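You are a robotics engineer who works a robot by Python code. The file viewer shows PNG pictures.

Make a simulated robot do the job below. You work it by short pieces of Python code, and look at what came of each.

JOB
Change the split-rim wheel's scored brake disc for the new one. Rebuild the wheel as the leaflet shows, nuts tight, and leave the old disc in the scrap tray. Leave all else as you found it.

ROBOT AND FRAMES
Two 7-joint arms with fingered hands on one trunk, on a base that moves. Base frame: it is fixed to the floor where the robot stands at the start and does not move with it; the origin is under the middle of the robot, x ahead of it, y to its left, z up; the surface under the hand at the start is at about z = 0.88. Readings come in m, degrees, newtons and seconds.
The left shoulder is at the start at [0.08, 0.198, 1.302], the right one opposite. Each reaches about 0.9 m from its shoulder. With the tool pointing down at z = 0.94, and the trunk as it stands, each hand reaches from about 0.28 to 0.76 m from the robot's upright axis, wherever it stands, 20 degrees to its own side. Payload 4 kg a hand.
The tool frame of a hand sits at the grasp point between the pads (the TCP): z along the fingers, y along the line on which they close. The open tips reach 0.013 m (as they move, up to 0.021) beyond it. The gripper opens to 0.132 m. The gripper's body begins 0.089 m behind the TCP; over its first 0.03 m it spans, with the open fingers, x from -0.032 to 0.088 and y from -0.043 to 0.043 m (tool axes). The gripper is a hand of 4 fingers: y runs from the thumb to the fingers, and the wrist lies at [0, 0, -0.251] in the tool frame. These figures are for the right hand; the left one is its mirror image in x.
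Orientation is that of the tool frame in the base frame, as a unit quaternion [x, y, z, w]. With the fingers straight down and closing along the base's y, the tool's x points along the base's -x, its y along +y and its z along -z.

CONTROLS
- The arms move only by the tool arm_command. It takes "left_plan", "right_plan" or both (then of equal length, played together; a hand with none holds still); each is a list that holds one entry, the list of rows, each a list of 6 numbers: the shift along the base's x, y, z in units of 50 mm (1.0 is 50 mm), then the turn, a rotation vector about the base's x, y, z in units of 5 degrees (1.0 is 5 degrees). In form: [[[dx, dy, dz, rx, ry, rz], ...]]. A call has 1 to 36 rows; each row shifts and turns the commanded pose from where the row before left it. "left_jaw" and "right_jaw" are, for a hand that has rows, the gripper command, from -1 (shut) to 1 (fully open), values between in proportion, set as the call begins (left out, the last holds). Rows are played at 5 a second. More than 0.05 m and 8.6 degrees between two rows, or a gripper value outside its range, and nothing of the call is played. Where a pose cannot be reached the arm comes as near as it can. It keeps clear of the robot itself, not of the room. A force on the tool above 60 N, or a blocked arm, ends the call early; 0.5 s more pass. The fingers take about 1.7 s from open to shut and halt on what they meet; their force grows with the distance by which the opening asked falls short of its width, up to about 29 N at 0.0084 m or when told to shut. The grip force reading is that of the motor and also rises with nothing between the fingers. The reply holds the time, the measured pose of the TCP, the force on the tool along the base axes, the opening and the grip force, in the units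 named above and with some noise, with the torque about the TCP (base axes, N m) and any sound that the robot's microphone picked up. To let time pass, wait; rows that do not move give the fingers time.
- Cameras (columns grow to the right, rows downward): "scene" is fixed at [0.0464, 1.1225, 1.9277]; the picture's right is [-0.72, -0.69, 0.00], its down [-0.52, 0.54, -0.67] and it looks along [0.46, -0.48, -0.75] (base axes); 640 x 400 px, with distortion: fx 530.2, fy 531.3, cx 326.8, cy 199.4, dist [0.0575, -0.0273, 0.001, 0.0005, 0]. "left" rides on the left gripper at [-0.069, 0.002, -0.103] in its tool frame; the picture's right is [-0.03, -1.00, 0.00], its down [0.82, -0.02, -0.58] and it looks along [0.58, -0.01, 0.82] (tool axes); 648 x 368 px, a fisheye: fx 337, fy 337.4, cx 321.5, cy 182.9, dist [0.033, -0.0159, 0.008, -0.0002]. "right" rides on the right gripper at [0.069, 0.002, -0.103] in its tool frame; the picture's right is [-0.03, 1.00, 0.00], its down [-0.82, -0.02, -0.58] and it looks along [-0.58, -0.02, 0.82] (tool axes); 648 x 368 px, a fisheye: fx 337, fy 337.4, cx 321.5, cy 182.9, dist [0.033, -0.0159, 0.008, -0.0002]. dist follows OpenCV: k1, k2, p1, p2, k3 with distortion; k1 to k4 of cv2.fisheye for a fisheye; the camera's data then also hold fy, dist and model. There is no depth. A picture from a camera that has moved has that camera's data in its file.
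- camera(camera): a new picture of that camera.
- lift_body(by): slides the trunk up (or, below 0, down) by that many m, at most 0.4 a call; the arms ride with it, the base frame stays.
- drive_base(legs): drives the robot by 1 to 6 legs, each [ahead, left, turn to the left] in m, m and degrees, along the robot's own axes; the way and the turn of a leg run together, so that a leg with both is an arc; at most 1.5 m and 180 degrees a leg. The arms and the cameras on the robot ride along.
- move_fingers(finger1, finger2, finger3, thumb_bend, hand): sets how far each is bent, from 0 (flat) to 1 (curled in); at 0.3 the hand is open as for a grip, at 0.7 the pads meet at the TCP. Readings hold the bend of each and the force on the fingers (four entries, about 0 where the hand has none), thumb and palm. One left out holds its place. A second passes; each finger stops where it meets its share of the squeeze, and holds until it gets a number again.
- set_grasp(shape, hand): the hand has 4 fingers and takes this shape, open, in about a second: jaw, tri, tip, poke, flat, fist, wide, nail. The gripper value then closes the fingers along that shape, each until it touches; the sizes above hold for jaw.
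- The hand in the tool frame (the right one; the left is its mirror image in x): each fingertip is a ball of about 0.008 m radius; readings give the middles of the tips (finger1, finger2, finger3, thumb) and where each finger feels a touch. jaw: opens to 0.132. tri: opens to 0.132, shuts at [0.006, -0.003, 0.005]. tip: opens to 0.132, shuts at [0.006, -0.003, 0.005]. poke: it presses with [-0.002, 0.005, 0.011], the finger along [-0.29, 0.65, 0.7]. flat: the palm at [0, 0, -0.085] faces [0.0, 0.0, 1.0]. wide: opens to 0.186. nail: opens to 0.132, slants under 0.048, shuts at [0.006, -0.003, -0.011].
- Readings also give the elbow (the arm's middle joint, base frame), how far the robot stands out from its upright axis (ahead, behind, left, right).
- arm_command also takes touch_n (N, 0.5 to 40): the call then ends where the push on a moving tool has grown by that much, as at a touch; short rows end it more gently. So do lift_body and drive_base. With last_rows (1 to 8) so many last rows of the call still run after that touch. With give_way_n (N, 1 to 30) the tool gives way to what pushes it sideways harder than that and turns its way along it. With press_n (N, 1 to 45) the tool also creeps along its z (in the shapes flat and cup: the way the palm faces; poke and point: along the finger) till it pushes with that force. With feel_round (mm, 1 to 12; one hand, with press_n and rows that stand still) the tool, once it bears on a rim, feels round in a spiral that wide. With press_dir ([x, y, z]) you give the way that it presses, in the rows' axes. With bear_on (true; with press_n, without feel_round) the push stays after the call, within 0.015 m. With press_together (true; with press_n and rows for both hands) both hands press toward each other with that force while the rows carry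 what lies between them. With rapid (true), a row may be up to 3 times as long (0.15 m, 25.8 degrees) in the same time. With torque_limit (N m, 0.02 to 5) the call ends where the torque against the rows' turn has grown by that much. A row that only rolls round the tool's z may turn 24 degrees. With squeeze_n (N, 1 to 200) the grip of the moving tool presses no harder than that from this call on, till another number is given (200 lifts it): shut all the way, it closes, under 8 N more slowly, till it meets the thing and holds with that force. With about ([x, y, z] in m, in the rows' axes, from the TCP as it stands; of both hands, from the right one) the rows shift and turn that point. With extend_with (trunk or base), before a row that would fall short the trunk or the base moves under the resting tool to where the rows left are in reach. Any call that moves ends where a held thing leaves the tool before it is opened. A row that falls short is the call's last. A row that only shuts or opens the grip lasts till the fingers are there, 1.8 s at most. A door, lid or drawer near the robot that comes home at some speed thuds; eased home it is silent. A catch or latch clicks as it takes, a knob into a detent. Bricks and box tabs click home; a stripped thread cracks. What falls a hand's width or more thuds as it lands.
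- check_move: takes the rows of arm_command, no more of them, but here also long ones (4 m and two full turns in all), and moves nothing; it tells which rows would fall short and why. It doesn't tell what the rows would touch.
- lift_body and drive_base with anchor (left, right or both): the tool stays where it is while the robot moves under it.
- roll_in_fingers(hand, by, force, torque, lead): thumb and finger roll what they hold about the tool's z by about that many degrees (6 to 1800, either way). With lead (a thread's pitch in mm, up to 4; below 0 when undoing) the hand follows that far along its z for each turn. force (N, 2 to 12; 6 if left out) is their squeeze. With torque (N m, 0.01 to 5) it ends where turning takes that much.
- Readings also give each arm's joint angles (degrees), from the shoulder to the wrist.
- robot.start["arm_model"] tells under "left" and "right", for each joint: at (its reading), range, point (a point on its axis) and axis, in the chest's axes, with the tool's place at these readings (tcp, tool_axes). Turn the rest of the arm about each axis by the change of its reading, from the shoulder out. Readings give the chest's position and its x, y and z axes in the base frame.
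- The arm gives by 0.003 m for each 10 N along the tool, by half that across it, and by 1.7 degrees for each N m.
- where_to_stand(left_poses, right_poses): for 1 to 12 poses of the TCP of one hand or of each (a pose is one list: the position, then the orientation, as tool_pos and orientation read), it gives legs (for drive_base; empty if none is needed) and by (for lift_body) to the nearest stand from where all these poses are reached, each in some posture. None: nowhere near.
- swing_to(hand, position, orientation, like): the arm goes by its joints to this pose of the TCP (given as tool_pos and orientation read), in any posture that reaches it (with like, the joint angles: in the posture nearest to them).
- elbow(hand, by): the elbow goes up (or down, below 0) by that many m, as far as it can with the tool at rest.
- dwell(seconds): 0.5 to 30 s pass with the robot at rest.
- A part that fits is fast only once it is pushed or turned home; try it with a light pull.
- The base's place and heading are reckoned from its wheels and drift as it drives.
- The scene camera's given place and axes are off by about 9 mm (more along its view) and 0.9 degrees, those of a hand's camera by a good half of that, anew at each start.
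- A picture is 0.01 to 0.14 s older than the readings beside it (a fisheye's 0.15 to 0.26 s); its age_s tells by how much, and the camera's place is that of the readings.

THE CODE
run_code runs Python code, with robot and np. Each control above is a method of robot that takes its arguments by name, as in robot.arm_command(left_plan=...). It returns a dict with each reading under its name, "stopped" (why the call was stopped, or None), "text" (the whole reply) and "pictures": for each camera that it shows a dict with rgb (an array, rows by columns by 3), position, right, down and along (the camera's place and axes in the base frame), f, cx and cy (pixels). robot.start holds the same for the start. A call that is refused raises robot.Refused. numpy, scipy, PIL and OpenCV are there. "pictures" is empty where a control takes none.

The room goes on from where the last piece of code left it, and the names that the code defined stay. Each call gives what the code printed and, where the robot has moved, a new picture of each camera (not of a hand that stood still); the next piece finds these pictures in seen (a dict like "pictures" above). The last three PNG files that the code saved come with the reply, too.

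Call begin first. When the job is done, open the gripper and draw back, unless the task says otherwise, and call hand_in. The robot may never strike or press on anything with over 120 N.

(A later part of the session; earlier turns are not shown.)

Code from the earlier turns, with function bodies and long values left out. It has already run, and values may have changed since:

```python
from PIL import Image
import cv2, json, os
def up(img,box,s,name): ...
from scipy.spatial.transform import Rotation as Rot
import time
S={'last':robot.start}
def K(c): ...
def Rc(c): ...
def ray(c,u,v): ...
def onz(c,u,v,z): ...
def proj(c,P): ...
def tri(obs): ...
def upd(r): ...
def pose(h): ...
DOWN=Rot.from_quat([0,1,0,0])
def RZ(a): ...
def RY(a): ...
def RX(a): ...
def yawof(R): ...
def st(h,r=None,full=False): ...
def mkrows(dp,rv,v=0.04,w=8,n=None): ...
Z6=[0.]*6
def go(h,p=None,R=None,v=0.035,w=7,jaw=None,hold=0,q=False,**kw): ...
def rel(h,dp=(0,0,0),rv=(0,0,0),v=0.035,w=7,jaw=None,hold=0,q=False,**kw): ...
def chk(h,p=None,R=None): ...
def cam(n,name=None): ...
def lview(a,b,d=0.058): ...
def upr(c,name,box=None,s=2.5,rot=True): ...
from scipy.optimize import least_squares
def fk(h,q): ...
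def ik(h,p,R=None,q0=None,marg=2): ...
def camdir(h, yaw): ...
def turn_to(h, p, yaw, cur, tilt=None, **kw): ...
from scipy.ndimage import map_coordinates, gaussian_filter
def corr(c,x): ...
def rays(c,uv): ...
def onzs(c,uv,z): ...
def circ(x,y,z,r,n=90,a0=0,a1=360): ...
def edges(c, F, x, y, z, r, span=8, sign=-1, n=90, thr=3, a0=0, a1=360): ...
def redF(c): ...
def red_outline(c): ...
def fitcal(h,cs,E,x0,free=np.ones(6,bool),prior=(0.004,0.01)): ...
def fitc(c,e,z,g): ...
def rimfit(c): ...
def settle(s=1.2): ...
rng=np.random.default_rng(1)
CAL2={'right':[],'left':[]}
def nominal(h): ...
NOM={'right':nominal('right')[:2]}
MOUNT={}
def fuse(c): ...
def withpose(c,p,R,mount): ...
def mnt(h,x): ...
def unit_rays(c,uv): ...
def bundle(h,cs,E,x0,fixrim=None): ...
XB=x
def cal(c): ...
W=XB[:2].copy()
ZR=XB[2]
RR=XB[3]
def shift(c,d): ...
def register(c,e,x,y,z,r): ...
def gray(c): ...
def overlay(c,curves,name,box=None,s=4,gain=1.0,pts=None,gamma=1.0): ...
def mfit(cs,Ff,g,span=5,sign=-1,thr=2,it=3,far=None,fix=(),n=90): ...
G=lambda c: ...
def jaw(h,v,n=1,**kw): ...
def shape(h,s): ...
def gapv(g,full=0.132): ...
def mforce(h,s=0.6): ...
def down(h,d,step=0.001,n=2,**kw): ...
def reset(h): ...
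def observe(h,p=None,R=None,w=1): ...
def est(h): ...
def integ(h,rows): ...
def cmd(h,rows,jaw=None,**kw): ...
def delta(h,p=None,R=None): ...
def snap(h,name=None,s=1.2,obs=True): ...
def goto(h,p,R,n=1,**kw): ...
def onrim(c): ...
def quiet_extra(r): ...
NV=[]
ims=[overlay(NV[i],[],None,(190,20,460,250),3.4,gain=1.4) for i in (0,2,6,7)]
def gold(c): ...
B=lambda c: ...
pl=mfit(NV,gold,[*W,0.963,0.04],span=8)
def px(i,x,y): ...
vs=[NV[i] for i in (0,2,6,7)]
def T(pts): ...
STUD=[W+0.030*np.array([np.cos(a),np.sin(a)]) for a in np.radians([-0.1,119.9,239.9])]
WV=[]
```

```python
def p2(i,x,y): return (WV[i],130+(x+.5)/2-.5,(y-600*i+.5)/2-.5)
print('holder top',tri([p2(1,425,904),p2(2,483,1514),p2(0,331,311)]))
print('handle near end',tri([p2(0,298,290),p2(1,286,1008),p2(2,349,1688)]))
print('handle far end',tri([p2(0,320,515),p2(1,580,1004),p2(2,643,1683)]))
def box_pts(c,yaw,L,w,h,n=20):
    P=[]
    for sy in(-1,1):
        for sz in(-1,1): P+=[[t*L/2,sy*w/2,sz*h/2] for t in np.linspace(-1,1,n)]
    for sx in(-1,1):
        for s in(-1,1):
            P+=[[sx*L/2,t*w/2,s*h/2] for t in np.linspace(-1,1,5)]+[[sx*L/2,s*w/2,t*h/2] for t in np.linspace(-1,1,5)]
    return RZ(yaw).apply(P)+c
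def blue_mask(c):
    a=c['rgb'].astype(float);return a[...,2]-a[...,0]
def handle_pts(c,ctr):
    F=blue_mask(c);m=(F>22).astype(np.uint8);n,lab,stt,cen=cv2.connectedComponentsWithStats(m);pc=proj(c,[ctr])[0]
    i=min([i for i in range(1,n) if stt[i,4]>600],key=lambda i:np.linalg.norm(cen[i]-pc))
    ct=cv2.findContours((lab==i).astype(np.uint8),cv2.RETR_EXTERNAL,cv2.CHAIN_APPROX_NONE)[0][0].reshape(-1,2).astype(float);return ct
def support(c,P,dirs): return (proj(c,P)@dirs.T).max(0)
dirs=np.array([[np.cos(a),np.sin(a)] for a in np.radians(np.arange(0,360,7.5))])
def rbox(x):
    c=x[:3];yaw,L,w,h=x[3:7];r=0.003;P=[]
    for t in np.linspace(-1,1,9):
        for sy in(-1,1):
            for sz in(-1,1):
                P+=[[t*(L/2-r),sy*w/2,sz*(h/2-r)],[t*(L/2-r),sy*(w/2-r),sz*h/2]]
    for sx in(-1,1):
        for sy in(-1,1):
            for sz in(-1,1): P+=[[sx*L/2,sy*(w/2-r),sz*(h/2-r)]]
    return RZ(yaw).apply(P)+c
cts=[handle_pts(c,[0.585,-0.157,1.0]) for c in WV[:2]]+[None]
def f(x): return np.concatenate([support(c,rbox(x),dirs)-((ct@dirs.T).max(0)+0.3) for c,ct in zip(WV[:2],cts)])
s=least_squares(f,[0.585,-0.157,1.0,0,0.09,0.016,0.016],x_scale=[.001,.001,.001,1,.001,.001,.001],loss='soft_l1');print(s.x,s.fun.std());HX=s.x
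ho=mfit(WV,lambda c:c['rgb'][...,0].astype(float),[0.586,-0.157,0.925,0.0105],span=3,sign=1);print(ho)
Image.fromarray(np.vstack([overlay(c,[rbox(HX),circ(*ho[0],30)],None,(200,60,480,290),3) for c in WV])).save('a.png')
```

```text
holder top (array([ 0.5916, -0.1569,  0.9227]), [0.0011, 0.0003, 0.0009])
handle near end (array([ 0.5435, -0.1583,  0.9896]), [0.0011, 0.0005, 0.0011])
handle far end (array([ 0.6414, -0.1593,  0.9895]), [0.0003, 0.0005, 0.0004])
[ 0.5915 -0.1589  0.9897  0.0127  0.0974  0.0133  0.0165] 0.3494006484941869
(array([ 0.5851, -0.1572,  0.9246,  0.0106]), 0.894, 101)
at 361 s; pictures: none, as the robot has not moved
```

View /workdir/runs/start0/a.png

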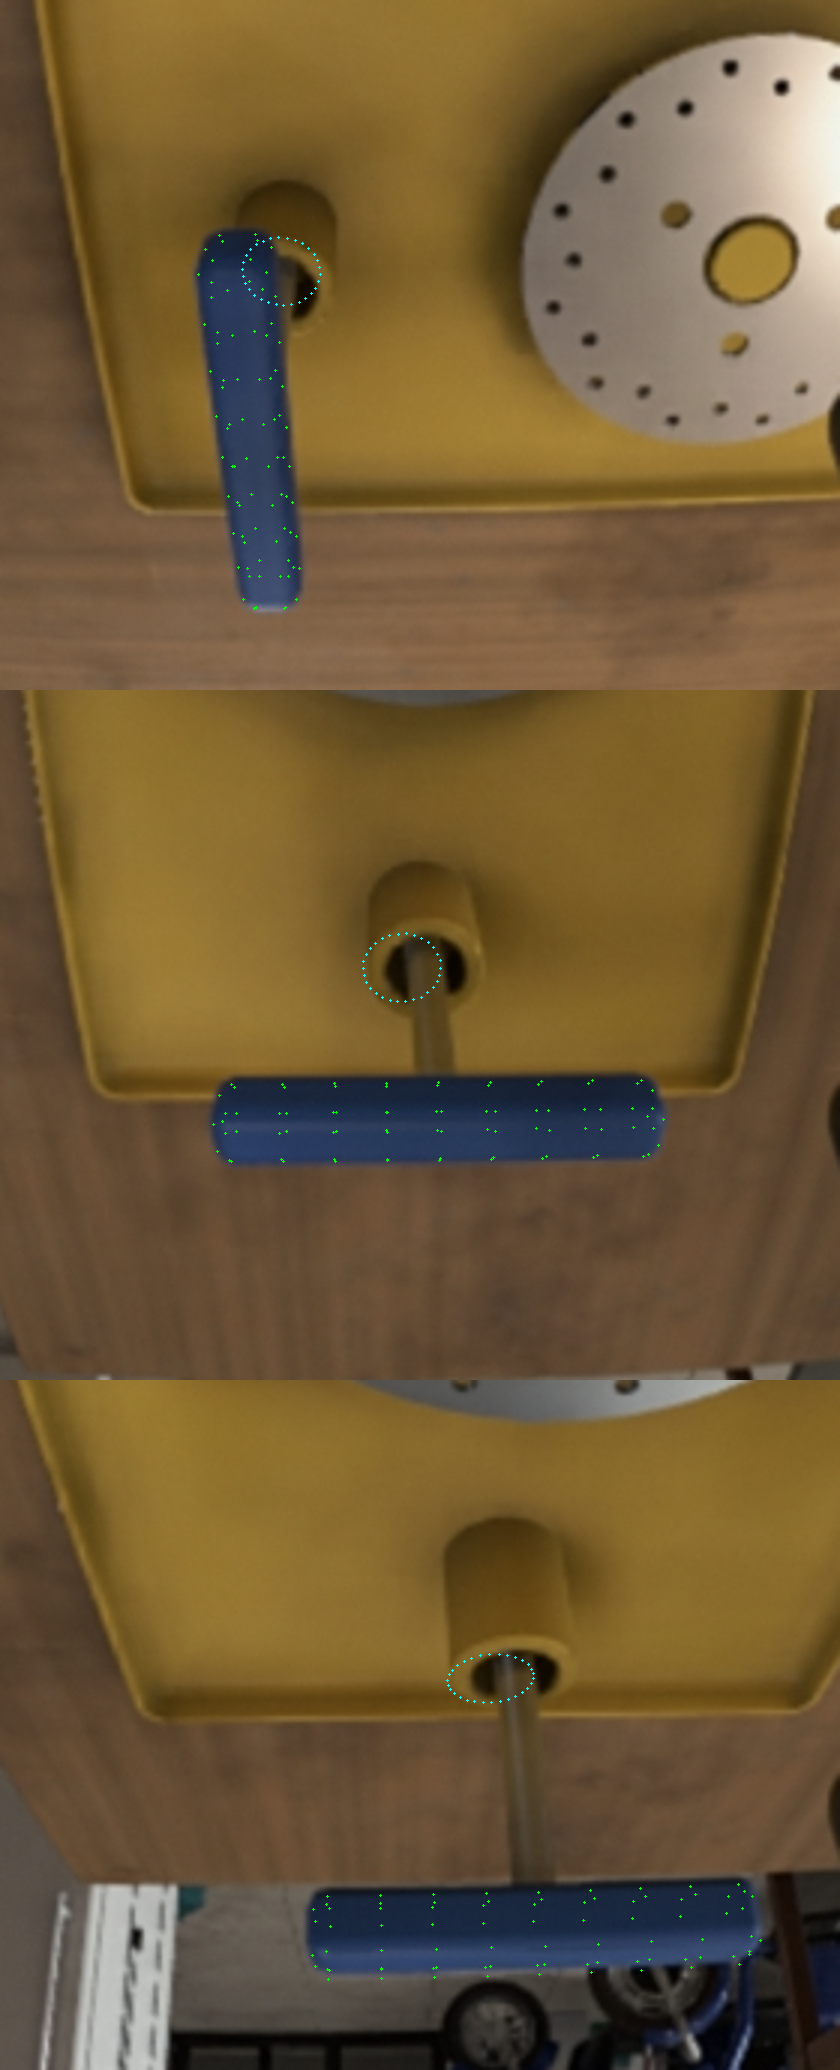

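```python
HOLD=np.array([0.5917,-0.1578])
go('right',[0.56,-0.06,1.07],RZ(-45)*DOWN,q=True)
go('right',[0.52,0.0,1.07],DOWN,q=True)
reset('left')
go('left',[0.50,0.80,1.08],RZ(-130)*DOWN,q=True)
r=go('left',[0.52,0.655,1.06],RZ(-180)*DOWN);print(r['text'].split('left joints allow')[1][:60]);st('left',full=True)
t0=time.time()
for yaw in [-180,-160,-130,-100,-70,-50,-80,-110,-140,-170,-200,-230,-260,-290,-320,-340,-310,-280,-250,-220,-190,-180,-180,-180,-180,-180]:
    d=camdir('left',yaw);xy=W+d*rng.uniform(0.012,0.03)+np.array([-d[1],d[0]])*rng.uniform(-.02,.02)
    z=rng.uniform(1.035,1.07)
    T=Rot.from_rotvec(np.radians([rng.uniform(-18,18),rng.uniform(-22,10),0]))
    r=go('left',[*xy,z],T*RZ(yaw)*DOWN,q=True)
    CAL2['left'].append(snap('left'))
print(time.time()-t0)
NOM['left']=nominal('left')[:2];print(nominal('left'))
cs=CAL2['left'];x=np.r_[XB[:4],np.zeros(6)]
for it in range(3):
    E=[edges(withpose(c,*fuse(c),mnt('left',x[4:])),redF(c),*x[:4],span=[14,6,4][it]) for c in cs]
    x,sd=bundle('left',cs,E,x);print(x.round(5),(sd*1000).round(2))
XL=x;MOUNT['left']=mnt('left',x[4:])
out=[]
for c,e in zip(cs,E):
    y,s_=fitc(cal(c),e,x[2],x[[0,1,3]]);out.append(np.r_[yawof(c['tR']),len(e),(y-x[[0,1,3]])*1000,s_*1000])
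out=np.array(out);print(out.round(2));print(out.std(0))
```

```text
t=371 L p=[0.5194 0.6565 1.0606] yaw=-179.8 z=[-0.002  0.002 -1.   ] F=[-0.6, -0.1, -0.1] M=[0.0, 0.01, 0.01] gap=0.1321 grip=0.0 ff=[0.1, 0.0, 0.0, 0.0, 0.0, 0.0]
 a turn about the tool's z of: [200.0, -150.0]
trunk travel 
t=371 L p=[0.5194 0.6565 1.0606] yaw=-179.8 z=[-0.002  0.002 -1.   ] F=[-0.6, -0.1, -0.1] M=[0.0, 0.01, 0.01] gap=0.1321 grip=0.0 ff=[0.1, 0.0, 0.0, 0.0, 0.0, 0.0] q=[0.0, -28.6, 85.9, 56.1, 118.5, 149.5, 29.4] elb=[0.2231, 0.6635, 1.2211] tips=[[-0.0182, 0.074, 0.0054], [0.0177, 0.0738, 0.0042], [0.0181, -0.0744, 0.0053], [-0.0177, -0.0743, 0.0057]] bend=[0.3, 0.3, 0.3, 0.3]
   > stops so far: 1
   > stopped in row 4 (left hand): the arm was blocked (arm near the robot's body); the commanded pose is now the measured one
   > stops so far: 1
   > stops so far: 1
   > stops so far: 1
   > stops so far: 1
   > stops so far: 1
   > stops so far: 1
   > stops so far: 1
   > stops so far: 1
   > stops so far: 1
   > stops so far: 1
   > stops so far: 1
   > stops so far: 1
   > stops so far: 1
   > stops so far: 1
226.31751561164856
(array([-0.0696,  0.0017, -0.1045]), Rotation.from_matrix(array([[-0.0255,  0.816 ,  0.5775],
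                            [-0.9997, -0.0209, -0.0145],
                            [ 0.0002, -0.5776,  0.8163]])), array([0.001 , 0.0008, 0.0007]), array([0.0727, 0.0746, 0.0864]))
[ 0.5397  0.6523  0.9889  0.0589  0.0084  0.0025  0.0095  0.009  -0.0054  0.0059] [0.15 0.13 0.73 0.42 0.61 0.33 0.75 0.77 1.84 1.76]
[ 0.5397  0.6523  0.9853  0.0615  0.0045  0.0032  0.0064  0.0067 -0.0014  0.0015] [0.15 0.14 0.75 0.43 0.62 0.31 0.78 0.69 1.72 1.65]
[ 0.5397  0.6523  0.9846  0.0621  0.0037  0.003   0.0056  0.0068 -0.0031  0.0029] [0.15 0.14 0.76 0.43 0.63 0.32 0.78 0.68 1.72 1.64]
[[-179.77   90.     -0.47   -0.63   -0.27    0.07]
 [-160.44   76.      0.63   -0.35    0.15    0.12]
 [-130.08   80.      0.21    0.41    0.27    0.1 ]
 [ -99.8    81.     -0.2     0.11    0.09    0.08]
 [ -70.14   87.     -0.09    0.92    0.22    0.08]
 [ -49.85   90.     -0.21   -0.06    0.16    0.06]
 [ -79.92   90.      0.9    -0.28   -0.15    0.08]
 [-109.85   90.      0.15   -0.11    0.07    0.07]
 [-139.93   76.      0.09   -0.2    -0.02    0.06]
 [-170.     90.     -0.3     0.51   -0.4     0.07]
 [ 159.97   76.      0.63    0.4     0.17    0.09]
 [ 147.73   76.     -0.33    0.08    0.22    0.09]
 [ 100.11   90.     -0.49   -0.02    0.09    0.06]
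 [  70.09   90.     -0.07    0.39   -0.03    0.06]
 [  39.83   90.      0.46   -0.62   -0.24    0.06]
 [  19.76   90.      0.71   -0.38   -0.29    0.07]
 [  49.7    90.      0.2     0.01   -0.11    0.06]
 [  79.95   88.     -0.02   -0.17   -0.17    0.16]
 [ 109.95   85.     -0.03   -0.49    0.2     0.07]
 [ 140.17   85.     -0.33    0.2     0.11    0.06]
 [ 169.93   83.     -0.33    0.06    0.1     0.07]
 [ 180.     71.      0.04    0.76    0.15    0.07]
 [-179.88   72.     -0.19   -0.32   -0.28    0.07]
 [ 180.     90.     -0.01   -0.44    0.07    0.07]
 [-179.88   80.      0.33    0.39    0.05    0.16]
 [ 179.88   84.     -0.08    0.77    0.05    0.07]]
[132.2466   6.3021   0.3664   0.4247   0.1851   0.0271]
at 441 s; pictures: scene, right, left
```

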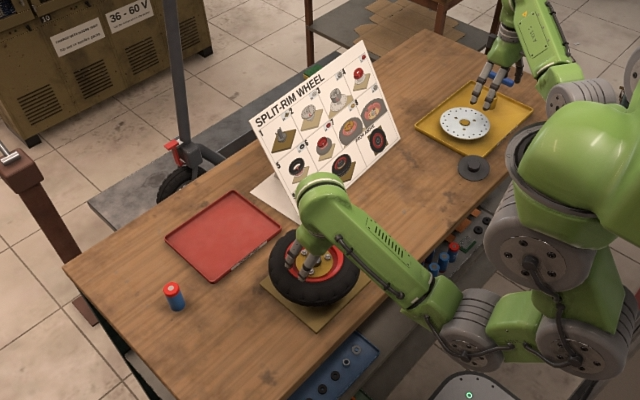

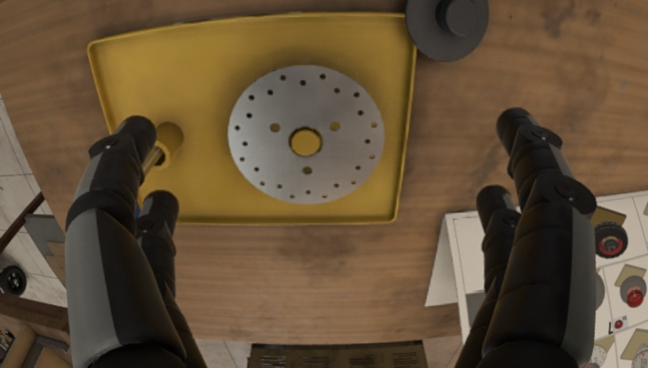

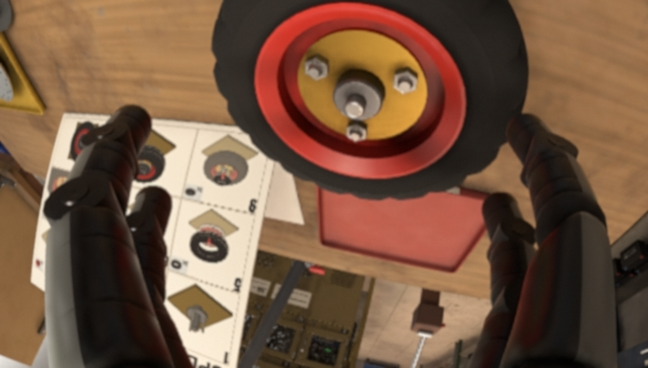

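```python
def quiet_extra(r):
    keys=list(robot.start.keys())
    for l in r['text'].split('\n'):
        if any(l.startswith(k+':') for k in keys) or 'joints allow a turn' in l or '_mean force' in l or '_touch:' in l or 'stops so far' in l: continue
        print('   >',l[:230])
extra=quiet_extra
def ok(r):
    if r['stopped'] or 'out of reach' in r['text']: raise RuntimeError('unexpected: '+str(r['stopped']))
    return r
ok(go('left',[0.55,0.72,1.06],RZ(-200)*DOWN,q=True))
ok(go('left',[0.55,0.84,1.04],RZ(-270)*DOWN));st('left',full=True)
HP=np.array([0.5917,-0.1587,0.9895])
ok(go('right',[0.58,-0.14,1.06],DOWN,jaw=gapv(0.05),q=True))
ok(goto('right',[*HP[:2],1.025],DOWN))
c=snap('right');print(c['P'])
overlay(c,[rbox(np.r_[HP,HX[3:]])],'a.png',(130,0,520,300),3,gain=1.3);
```

```text
t=445 L p=[0.5485 0.841  1.0398] yaw=89.9 z=[-0.    -0.008 -1.   ] F=[-0.2, 0.3, 0.2] M=[-0.04, -0.03, 0.02] gap=0.1321 grip=0.0 ff=[0.0, 0.0, 0.0, 0.0, 0.1, 0.1]
t=445 L p=[0.5485 0.841  1.0398] yaw=89.9 z=[-0.    -0.008 -1.   ] F=[-0.2, 0.3, 0.2] M=[-0.04, -0.03, 0.02] gap=0.1321 grip=0.0 ff=[0.0, 0.0, 0.0, 0.0, 0.1, 0.1] q=[24.8, -11.3, 83.9, 32.0, 132.0, 132.3, -72.6] elb=[0.2692, 0.7162, 1.2513] tips=[[-0.0182, 0.074, 0.0054], [0.0177, 0.0738, 0.0042], [0.0181, -0.0744, 0.0053], [-0.0177, -0.0743, 0.0057]] bend=[0.3, 0.3, 0.3, 0.3]
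t=450 R p=[ 0.5911 -0.1602  1.0223] yaw=0.1 z=[-0.     0.004 -1.   ] F=[0.3, 0.0, -0.4] M=[0.01, -0.02, -0.02] gap=0.0496 grip=0.0 ff=[0.0, 0.0, 0.1, 0.0, 0.1, 0.1]
[ 0.592  -0.1595  1.023 ]
at 451 s; pictures: scene, right, left, a.png
```

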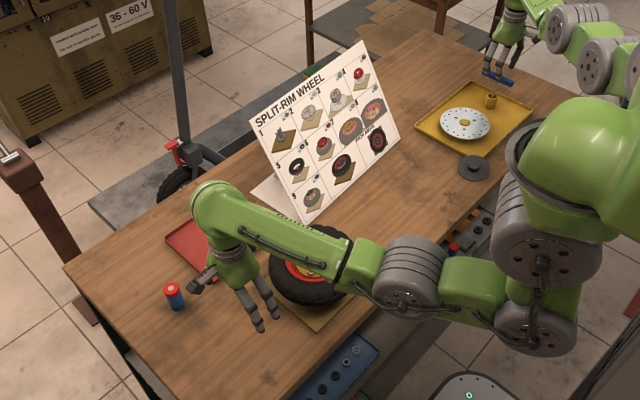

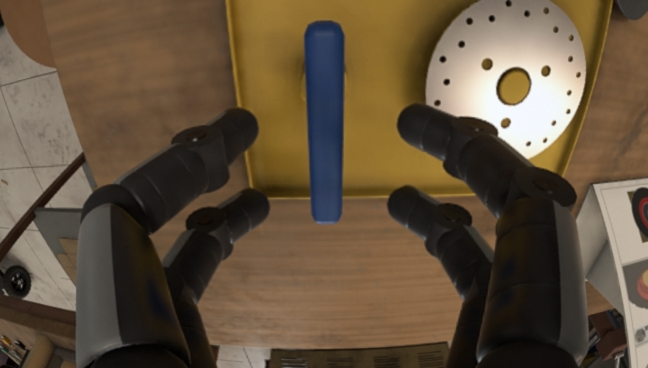

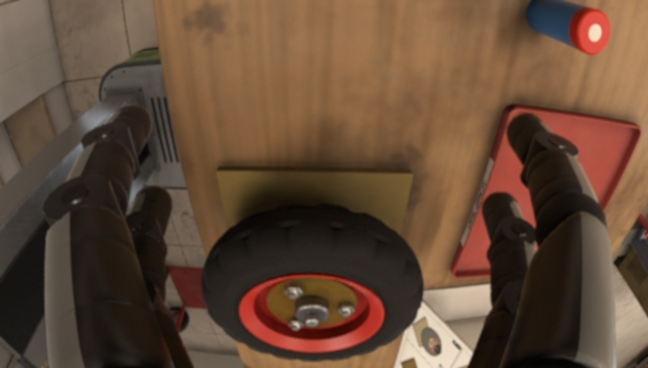

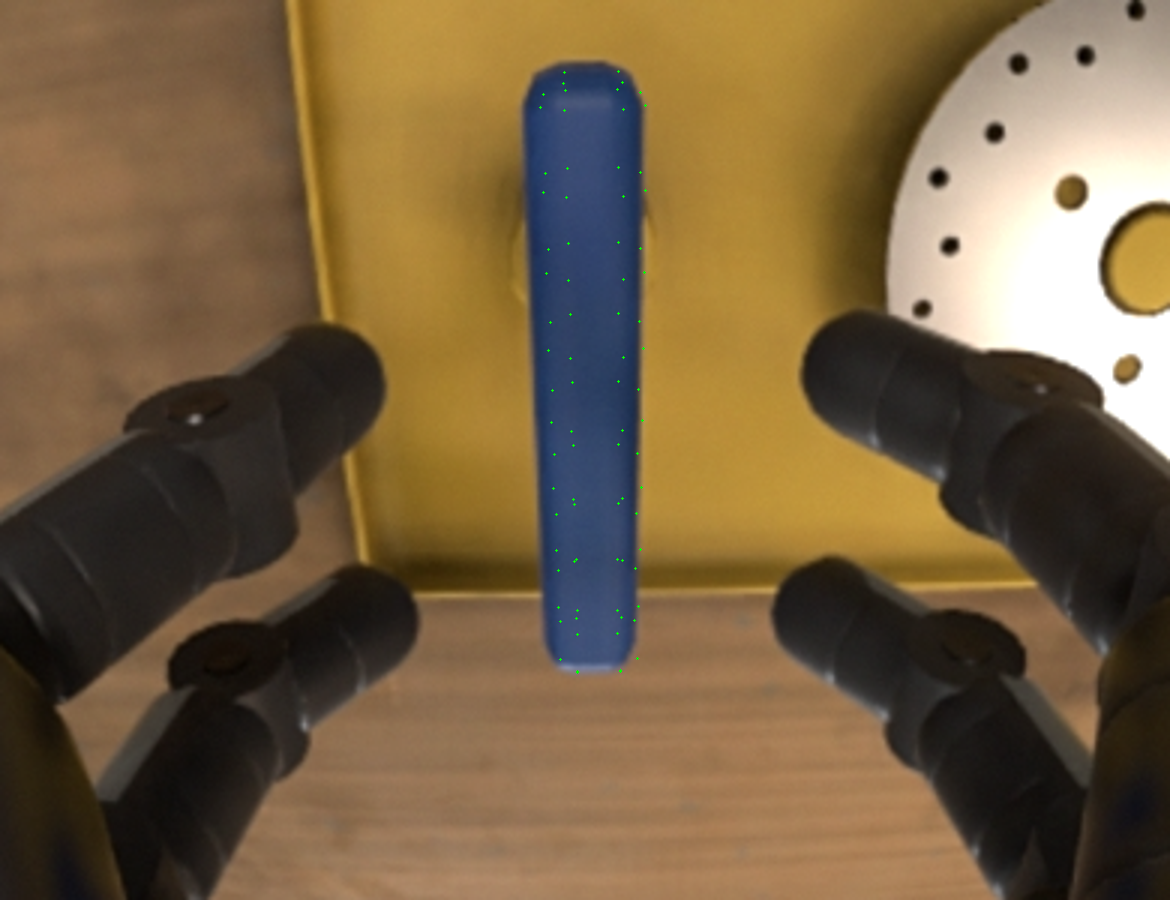

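```python
def fit_handle(c,g):
    ct=handle_pts(c,g[:3])
    def f(y): return support(c,rbox(np.r_[y[0],y[1],g[2],y[2],0.099,0.0155,0.016]),dirs)-((ct@dirs.T).max(0)+0.3)
    s=least_squares(f,[g[0],g[1],g[3]],x_scale=[.001,.001,1],loss='soft_l1');return s.x,s.fun.std()
y,sd=fit_handle(c,np.r_[HP,0]);print(y,sd,'rel',y[:2]-c['P'][:2],yawof(c['R']))
d=np.r_[y[:2]-c['P'][:2],0.9945-c['P'][2]]
ok(rel('right',d,v=0.004,touch_n=3))
r=jaw('right',-1,3,squeeze_n=200);st('right',full=True)
c=snap('right','wgrip',obs=False);print(c['F'],c['P']);WGRIP=est('right');print(WGRIP[0])
ok(rel('right',(0,0,0.012),v=0.003,hold=3));print(S['last']['right_mean force'])
ok(rel('right',(0,0,0.05),v=0.008,hold=3));print(S['last']['right_mean force'])
```

```text
[ 0.5922 -0.16    0.0939] 1.2849183859496716 rel [ 0.0002 -0.0004] 0.08455724491137642
t=454 R p=[ 0.5932 -0.1588  0.9959] yaw=0.0 z=[ 0.     0.004 -1.   ] F=[-0.6, -0.1, -0.4] M=[-0.05, 0.0, -0.02] gap=0.0496 grip=0.1 ff=[0.0, 0.1, 0.1, 0.1, 0.1, 0.0]
t=456 R p=[ 0.5933 -0.1586  0.9962] yaw=0.0 z=[ 0.     0.006 -1.   ] F=[1.1, 0.7, -0.1] M=[0.03, 0.01, 0.01] gap=0.0142 grip=29.1 ff=[27.0, 25.8, 25.5, 0.0, 27.1, 0.0] q=[42.8, 69.6, -5.9, 17.8, 150.4, 98.0, 16.6] elb=[0.3736, 0.0431, 1.3277] tips=[[0.0177, 0.0107, 0.0047], [-0.0175, 0.0122, 0.004], [-0.0183, -0.0131, 0.0041], [0.0173, -0.0139, 0.0036]] bend=[0.69, 0.68, 0.68, 0.65]
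[-0.22  0.29  0.02] [ 0.5929 -0.1592  0.9968]
[ 0.5918 -0.1593  0.996 ]
t=459 R p=[ 0.5903 -0.1601  1.0087] yaw=0.0 z=[ 0.002  0.006 -1.   ] F=[0.6, 1.1, -2.1] M=[0.08, -0.04, -0.01] gap=0.0142 grip=29.2 ff=[27.1, 26.2, 25.7, 0.1, 27.0, 0.0]
[0.17, 0.4, -1.05]
t=461 R p=[ 0.592  -0.1607  1.0593] yaw=0.1 z=[-0.     0.004 -1.   ] F=[1.0, 0.0, -1.8] M=[0.01, 0.02, -0.01] gap=0.0138 grip=28.8 ff=[27.6, 25.3, 26.3, 0.1, 26.7, 0.1]
[-0.11, -0.19, -1.56]
at 461 s; pictures: scene, right
```

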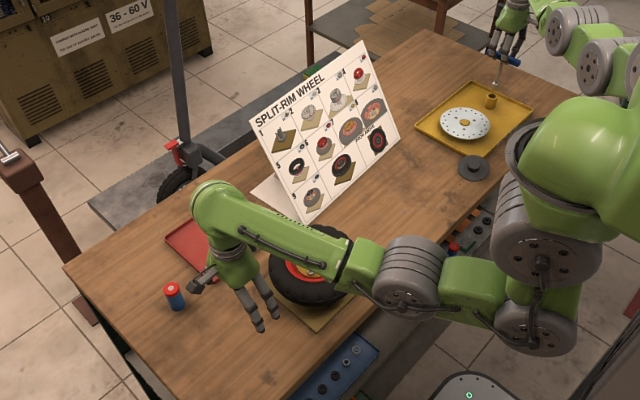

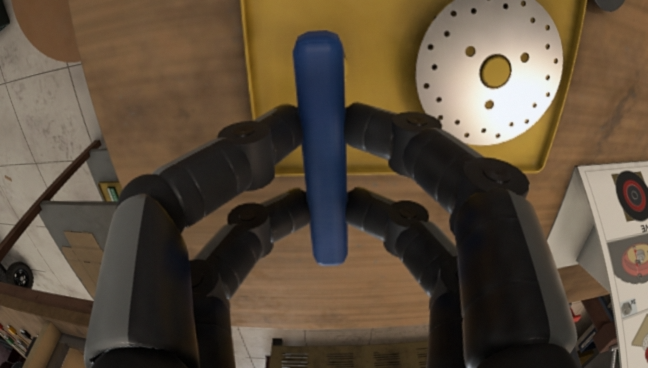

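```python
ok(go('right',[0.58,-0.12,1.115],DOWN,q=True))
chk('right',[0.62,0.2,1.12],DOWN)
ok(go('right',[0.62,0.20,1.12],DOWN,q=True))
ok(go('right',[0.60,0.45,1.125],DOWN,q=True))
RLO=RX(-22)*RZ(90)*DOWN
chk('left',[0.545,0.80,1.025],RLO)
ok(go('left',[0.545,0.80,1.025],RLO))
chk('right',[*W,1.125],DOWN)
ok(goto('right',[*W,1.125],DOWN));st('right',full=True)
c=snap('left')
upr(c,'a.png',(200,100,460,368),4)
```

```text
every row is in reach
right fingertips at the last pose, as now bent (base frame): [[0.602, 0.21, 1.115], [0.638, 0.211, 1.116], [0.638, 0.186, 1.116], [0.602, 0.185, 1.116]]
every row is in reach
left fingertips at the last pose, as now bent (base frame): [[0.47, 0.814, 1.014], [0.47, 0.781, 1.027], [0.618, 0.781, 1.027], [0.618, 0.814, 1.014]]
t=471 L p=[0.5424 0.7987 1.0246] yaw=90.0 z=[-0.001 -0.379 -0.926] F=[1.6, -0.6, 0.2] M=[0.0, -0.02, 0.0] gap=0.1321 grip=0.1 ff=[0.0, 0.1, 0.0, 0.0, 0.0, 0.1]
every row is in reach
right fingertips at the last pose, as now bent (base frame): [[0.523, 0.661, 1.12], [0.559, 0.663, 1.121], [0.559, 0.638, 1.121], [0.523, 0.637, 1.121]]
t=475 R p=[0.541  0.6497 1.123 ] yaw=0.0 z=[ 0.     0.002 -1.   ] F=[-0.3, 0.1, -1.4] M=[-0.02, -0.01, 0.02] gap=0.014 grip=29.1 ff=[27.4, 26.1, 26.4, 0.1, 27.0, 0.1]
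t=475 R p=[0.541  0.6497 1.123 ] yaw=0.0 z=[ 0.     0.002 -1.   ] F=[-0.3, 0.1, -1.4] M=[-0.02, -0.01, 0.02] gap=0.014 grip=29.1 ff=[27.4, 26.1, 26.4, 0.1, 27.0, 0.1] q=[-44.3, 30.4, 49.4, 32.6, 120.8, 146.8, 74.4] elb=[0.3249, 0.4422, 1.2944] tips=[[0.0179, 0.0112, 0.0053], [-0.0175, 0.0122, 0.004], [-0.0183, -0.0131, 0.0041], [0.0183, -0.0138, 0.0043]] bend=[0.69, 0.68, 0.68, 0.65]
at 476 s; pictures: scene, right, left, a.png
```

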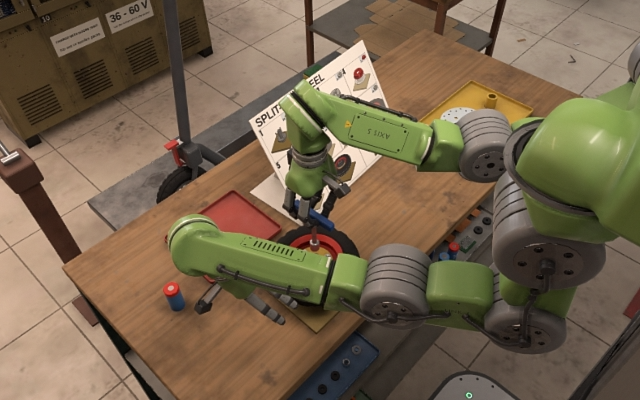

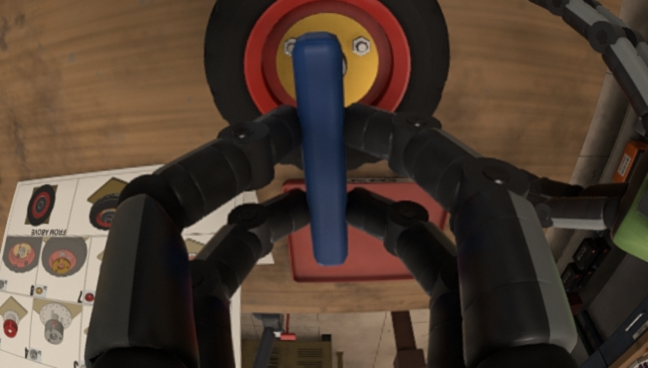

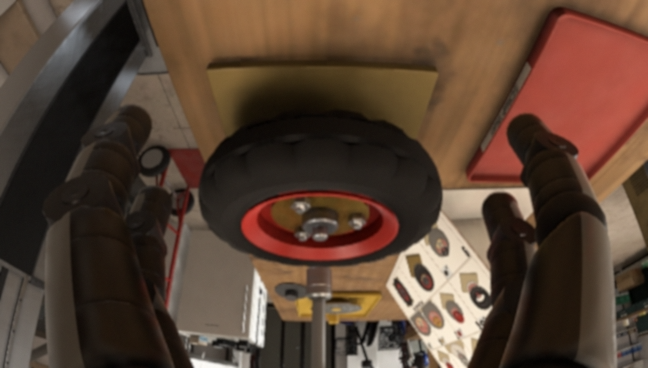

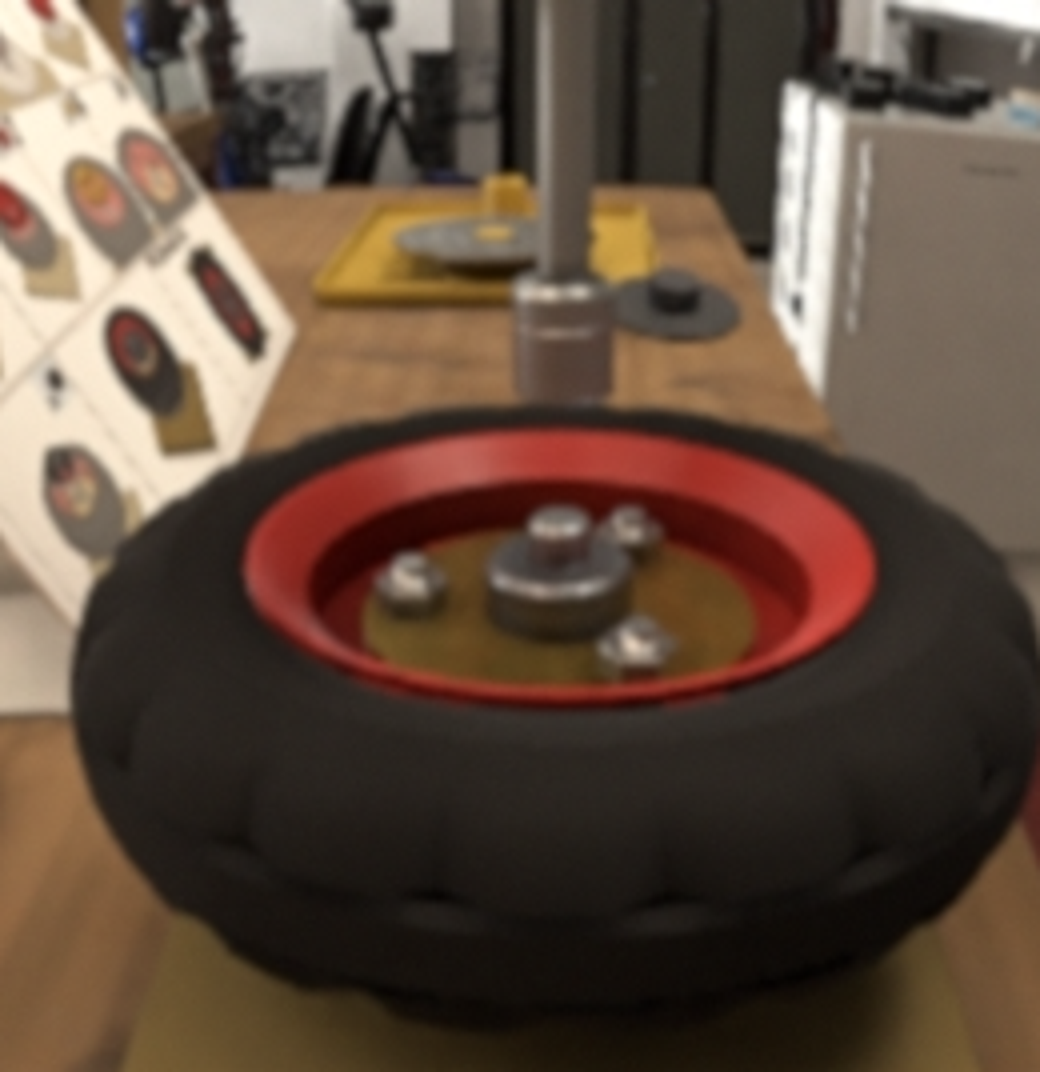

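```python
def plane_img(c,o,u,v,nu,nv,res):
    a=(np.arange(nu)-(nu-1)/2)*res;b=(np.arange(nv)-(nv-1)/2)*res
    P=np.array(o)[None,None]+a[None,:,None]*np.array(u)+b[:,None,None]*np.array(v)
    uv=proj(c,P.reshape(-1,3)).reshape(nv,nu,2).astype(np.float32)
    return cv2.remap(c['rgb'],uv[...,0],uv[...,1],cv2.INTER_CUBIC)
def onrim(c,pr=True,span=6):
    e=edges(c,redF(c),*W,ZR,RR,span=span,thr=6);c2,t,m=register(c,e,*W,ZR,RR)
    e=edges(c2,redF(c),*W,ZR,RR,span=2,thr=6);c2,t2,m=register(c2,e,*W,ZR,RR)
    if pr: print('reg',((t+t2)*1000).round(2),len(e),round(m,3),'TCP',c2['P'])
    return c2
RO=[];ims=[]
for yaw in [0,-90,0,90,180,90,0]:
    ok(go('right',[*W,1.125],RZ(yaw)*DOWN,q=True,w=8.5))
    cr_=snap('right',s=1.5);cl=cam('left');cl=snap('left',s=0)
    c2=onrim(cr_);cl2=onrim(cl,pr=False);RO.append((yaw,cr_,c2,cl2));print(yaw,cr_['P'],cr_['R'].as_matrix()[:,2],yawof(cr_['R']))
    im=plane_img(cl2,[*W,1.04],[1,0,0],[0,0,-1],240,500,0.0002).copy();im[:,119:121]=(0,255,0);ims.append(im)
Image.fromarray(np.hstack(ims)).save('a.png')
```

```text
reg [-0.16  0.15 -0.03] 45 0.068 TCP [0.5413 0.6508 1.1239]
0 [0.5415 0.6506 1.124 ] [ 0.0005  0.0019 -1.    ] 0.018528097943349472
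reg [ 0.35 -0.53 -0.62] 47 0.06 TCP [0.541  0.6526 1.1256]
-90 [0.5406 0.6531 1.1262] [-0.0045 -0.0012 -1.    ] -89.8090143244463
reg [ 0.46 -0.37 -0.62] 44 0.056 TCP [0.5414 0.6519 1.1258]
0 [0.5409 0.6522 1.1264] [ 0.0036  0.0053 -1.    ] -0.22240843768522522
reg [ 0.68 -0.24 -0.13] 45 0.051 TCP [0.5411 0.6523 1.1221]
90 [0.5405 0.6525 1.1222] [-0.0011 -0.0003 -1.    ] 89.92636642222205
reg [-0.43  0.53 -0.49] 46 0.056 TCP [0.541  0.6526 1.1249]
180 [0.5415 0.652  1.1254] [-0.0031 -0.0054 -1.    ] 179.68040051672966
reg [-0.37  0.13 -0.25] 45 0.07 TCP [0.5413 0.6527 1.1254]
90 [0.5417 0.6526 1.1256] [-0.0082  0.0017 -1.    ] 90.22983496291276
reg [ 0.55 -0.11 -0.63] 45 0.052 TCP [0.5411 0.6524 1.1254]
0 [0.5405 0.6525 1.126 ] [ 0.0023 -0.0017 -1.    ] 0.003740894257405063
at 503 s; pictures: scene, a.png
```

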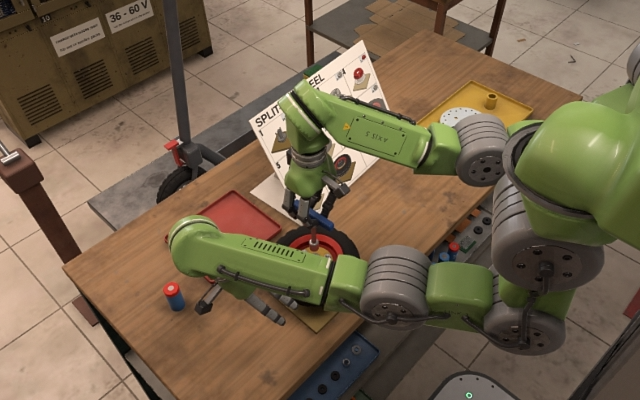

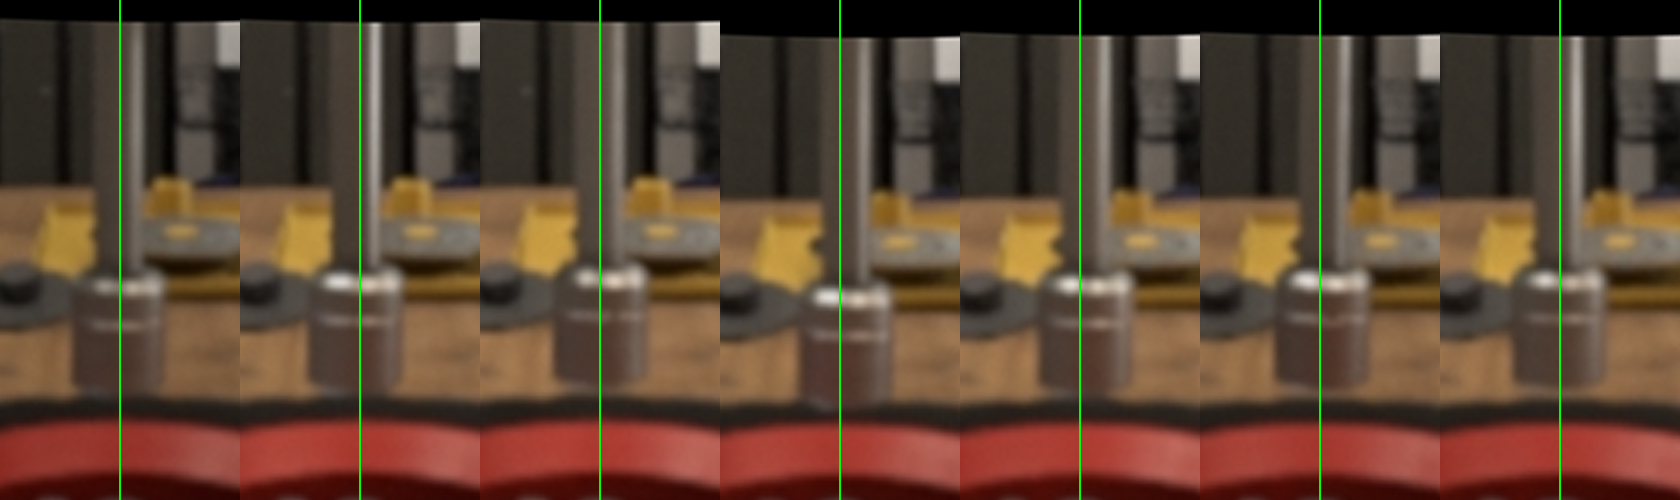

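```python
rowsA=[];b=[]
for yaw,cr_,c2,cl2 in RO:
    zc=c2['P'][2]-0.106
    im=plane_img(cl2,[*W,zc],[1,0,0],[0,0,-1],200,30,0.0002).astype(float);pr=(im[...,0]-im[...,2]).mean(0);g=np.gradient(gaussian_filter(pr,2))
    l=np.argmin(g[30:80])+30;r_=np.argmax(g[120:170])+120;xs=W[0]+((l+r_)/2-99.5)*0.0002
    M=c2['R'].as_matrix();pred=c2['P'][0]+M[0,2]*0.106
    print(yaw,round((r_-l)*0.2,1),round((xs-W[0])*1000,2),round((xs-pred)*1000,2));rowsA.append([M[0,0],M[0,1],1]);b.append(xs-pred)
sol=np.linalg.lstsq(np.array(rowsA),np.array(b),rcond=None)[0];print(sol*1000)
SOCK=np.array([sol[0],sol[1],0.1115])
```

```text
0 18.4 -0.5 -1.32
-90 19.0 -1.0 -0.98
0 18.8 0.1 -1.13
90 19.0 1.0 0.5
180 18.6 1.0 0.82
90 19.0 0.4 0.47
0 18.6 -0.2 -0.97
[ 0.9588 -0.7145 -0.2017]
at 503 s; pictures: none, as the robot has not moved
```

```python
def sockpos(c): return c['P']+c['R'].apply(SOCK)
def tcp_for(xy,z,yaw):
    R=RZ(yaw)*DOWN;o=R.apply([SOCK[0],SOCK[1],0]);return np.array([xy[0]-o[0],xy[1]-o[1],z]),R
def align_sock(xy,z,yaw,tol=0.0004,n=4,pr=True):
    p,R=tcp_for(xy,z,yaw);ok(go('right',p,R,q=True,w=8.5))
    for i in range(n):
        c=onrim(snap('right',s=1.0),pr=False);e=np.r_[xy,0]-np.r_[sockpos(c)[:2],0];rv=np.degrees((R*c['R'].inv()).as_rotvec())
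        if pr: print('  sock err',(e[:2]*1000).round(2),'rot',rv.round(2),'z',c['P'][2].round(4))
        if np.linalg.norm(e)<tol and np.linalg.norm(rv[:2])<0.45: break
        if np.linalg.norm(rv[:2])<0.25: rv=np.zeros(3)
        rv=rv*0.8;e=e-np.cross(np.radians(rv),[0,0,-SOCK[2]])
        ok(rel('right',e*0.85,rv,q=True))
    return c
def lview_(name='a.png',xy=None,s=7,half=(70,50)):
    cl=snap('left',s=0);xy=W if xy is None else xy;u,v=proj(cl,[[*xy,0.985]])[0]
    im=overlay(cl,[],None,(u-half[0],v-half[1],u+half[0],v+half[1]),s,gain=1.3)[::-1,::-1]
    if name: Image.fromarray(im).save(name)
    return im
c=align_sock(STUD[1],1.105,-80)
c=align_sock(STUD[1],1.093,-80)
im0=lview_(None);print(c['F'])
r=down('right',0.018,0.0006,3)
c=onrim(snap('right',s=1.0,obs=False));print(c['F'],sockpos(c))
Image.fromarray(np.vstack([im0,lview_(None)])).save('a.png')
```

```text
sock err [-0.84  0.92] rot [ 0.31  0.12 -0.08] z 1.1077
  sock err [-0.95  0.88] rot [ 0.3   0.16 -0.14] z 1.1054
  sock err [0.45 0.75] rot [ 0.27  0.12 -0.2 ] z 1.106
  sock err [ 1.04 -0.22] rot [-0.04 -0.34  0.43] z 1.1061
  sock err [-0.04 -1.04] rot [-0.26  0.09 -0.1 ] z 1.0958
  sock err [0.3  0.37] rot [-0.24 -0.03  0.36] z 1.0927
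  sock err [0.31 0.3 ] rot [-0.24 -0.03  0.36] z 1.0932
  sock err [0.27 0.2 ] rot [-0.24 -0.03  0.36] z 1.0928
[ 0.2  -0.23 -1.21]
   > stopped in row 19 (right hand): the force on the tool changed by as much as was asked; the commanded pose now lies on the row's line, as far along as the tool got
t=523 R p=[0.5283 0.6783 1.0858] yaw=-80.4 z=[-0.002  0.004 -1.   ] F=[0.2, 0.3, -0.8] M=[-0.03, 0.0, 0.01] gap=0.0143 grip=28.7 ff=[27.8, 25.9, 27.4, 0.1, 26.4, 0.1] STOP=stopped in row 19 (right hand): the force on the tool changed by as much as was asked; the commanded pose now lies on the row's line, as far along as the tool got
reg [0.3  0.14 0.83] 48 0.084 TCP [0.5267 0.6785 1.0866]
[ 0.04  0.24 -1.42] [0.5258 0.6797 0.9751]
at 524 s; pictures: scene, right, a.png
```

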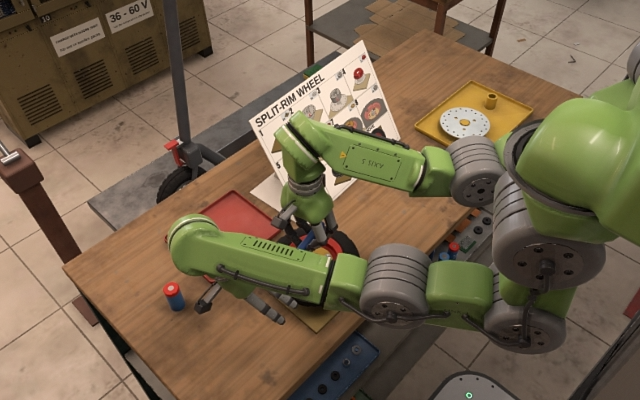

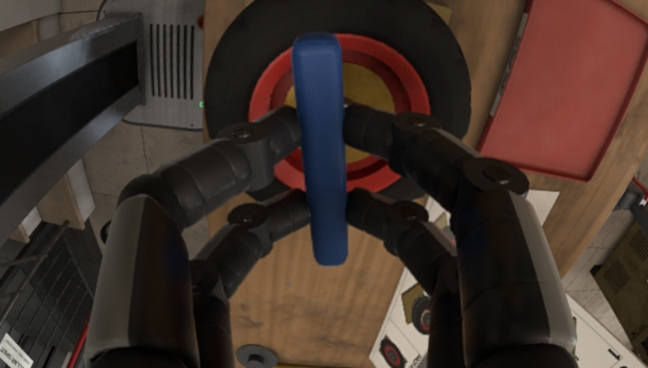

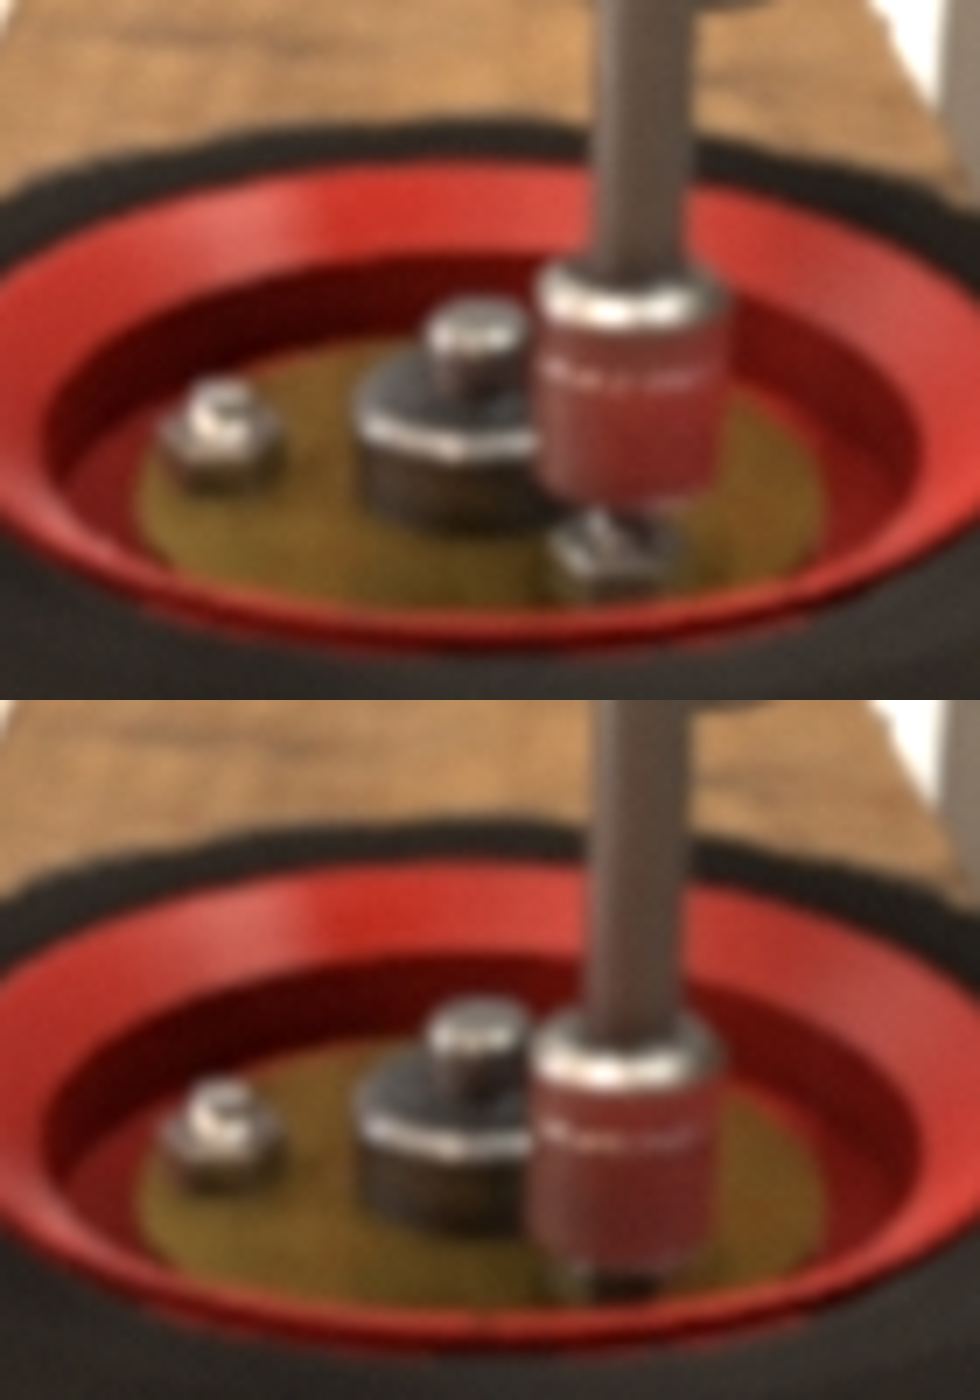

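```python
def about_sock(): return list(map(float,pose('right')[1].apply(SOCK)))
def turn(deg,step=3,hold=0,dz=0,**kw):
    n=int(np.ceil(abs(deg)/step));rows=[[0,0,dz/n/0.05,0,0,deg/n/5]]*n+[Z6]*hold
    return cmd('right',rows,about=about_sock(),**kw)
for i in range(7):
    r=turn(8,2,hold=2,press_n=4);st('right')
    if r['right_tool_pos'][2]<1.081 or abs(r['right_moment'][2])>0.2: break
c=onrim(snap('right',s=1.0,obs=False));print(c['F'],sockpos(c));lview_();
```

```text
t=525 R p=[0.5264 0.678  1.084 ] yaw=-71.9 z=[-0.003  0.002 -1.   ] F=[-0.1, -0.3, 2.5] M=[-0.01, 0.01, -0.03] gap=0.0143 grip=28.6 ff=[28.0, 25.8, 27.9, 0.0, 26.4, 0.1]
t=527 R p=[0.5261 0.6783 1.0841] yaw=-64.2 z=[-0.004 -0.002 -1.   ] F=[-0.6, 0.3, 3.0] M=[-0.01, 0.04, -0.02] gap=0.0143 grip=29.0 ff=[28.0, 25.9, 27.7, 0.0, 26.5, 0.0]
t=528 R p=[0.5263 0.678  1.0852] yaw=-56.1 z=[-0.004  0.002 -1.   ] F=[-1.1, -0.3, 2.2] M=[0.0, -0.01, -0.04] gap=0.0143 grip=28.7 ff=[28.0, 26.1, 27.6, 0.0, 26.2, 0.0]
t=530 R p=[0.5267 0.6785 1.0851] yaw=-48.1 z=[-0.003 -0.003 -1.   ] F=[1.0, -0.7, 2.1] M=[0.05, 0.01, -0.02] gap=0.0143 grip=28.4 ff=[28.1, 25.8, 27.5, 0.1, 26.4, 0.0]
t=531 R p=[0.5261 0.6787 1.0827] yaw=-40.1 z=[-0.001 -0.002 -1.   ] F=[0.8, -0.4, 2.9] M=[-0.01, 0.0, 0.0] gap=0.0143 grip=28.8 ff=[28.0, 26.0, 27.4, 0.1, 26.5, 0.0]
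t=532 R p=[0.5255 0.6787 1.0788] yaw=-32.2 z=[ 0.  0. -1.] F=[-0.8, -0.2, -0.3] M=[-0.02, 0.0, 0.03] gap=0.0143 grip=29.4 ff=[27.7, 26.1, 27.3, 0.0, 26.4, 0.1]
reg [ 0.47  0.1  -0.19] 51 0.053 TCP [0.5267 0.679  1.0781]
[0.   0.11 0.08] [0.5255 0.6789 0.9667]
at 533 s; pictures: scene, right, a.png
```

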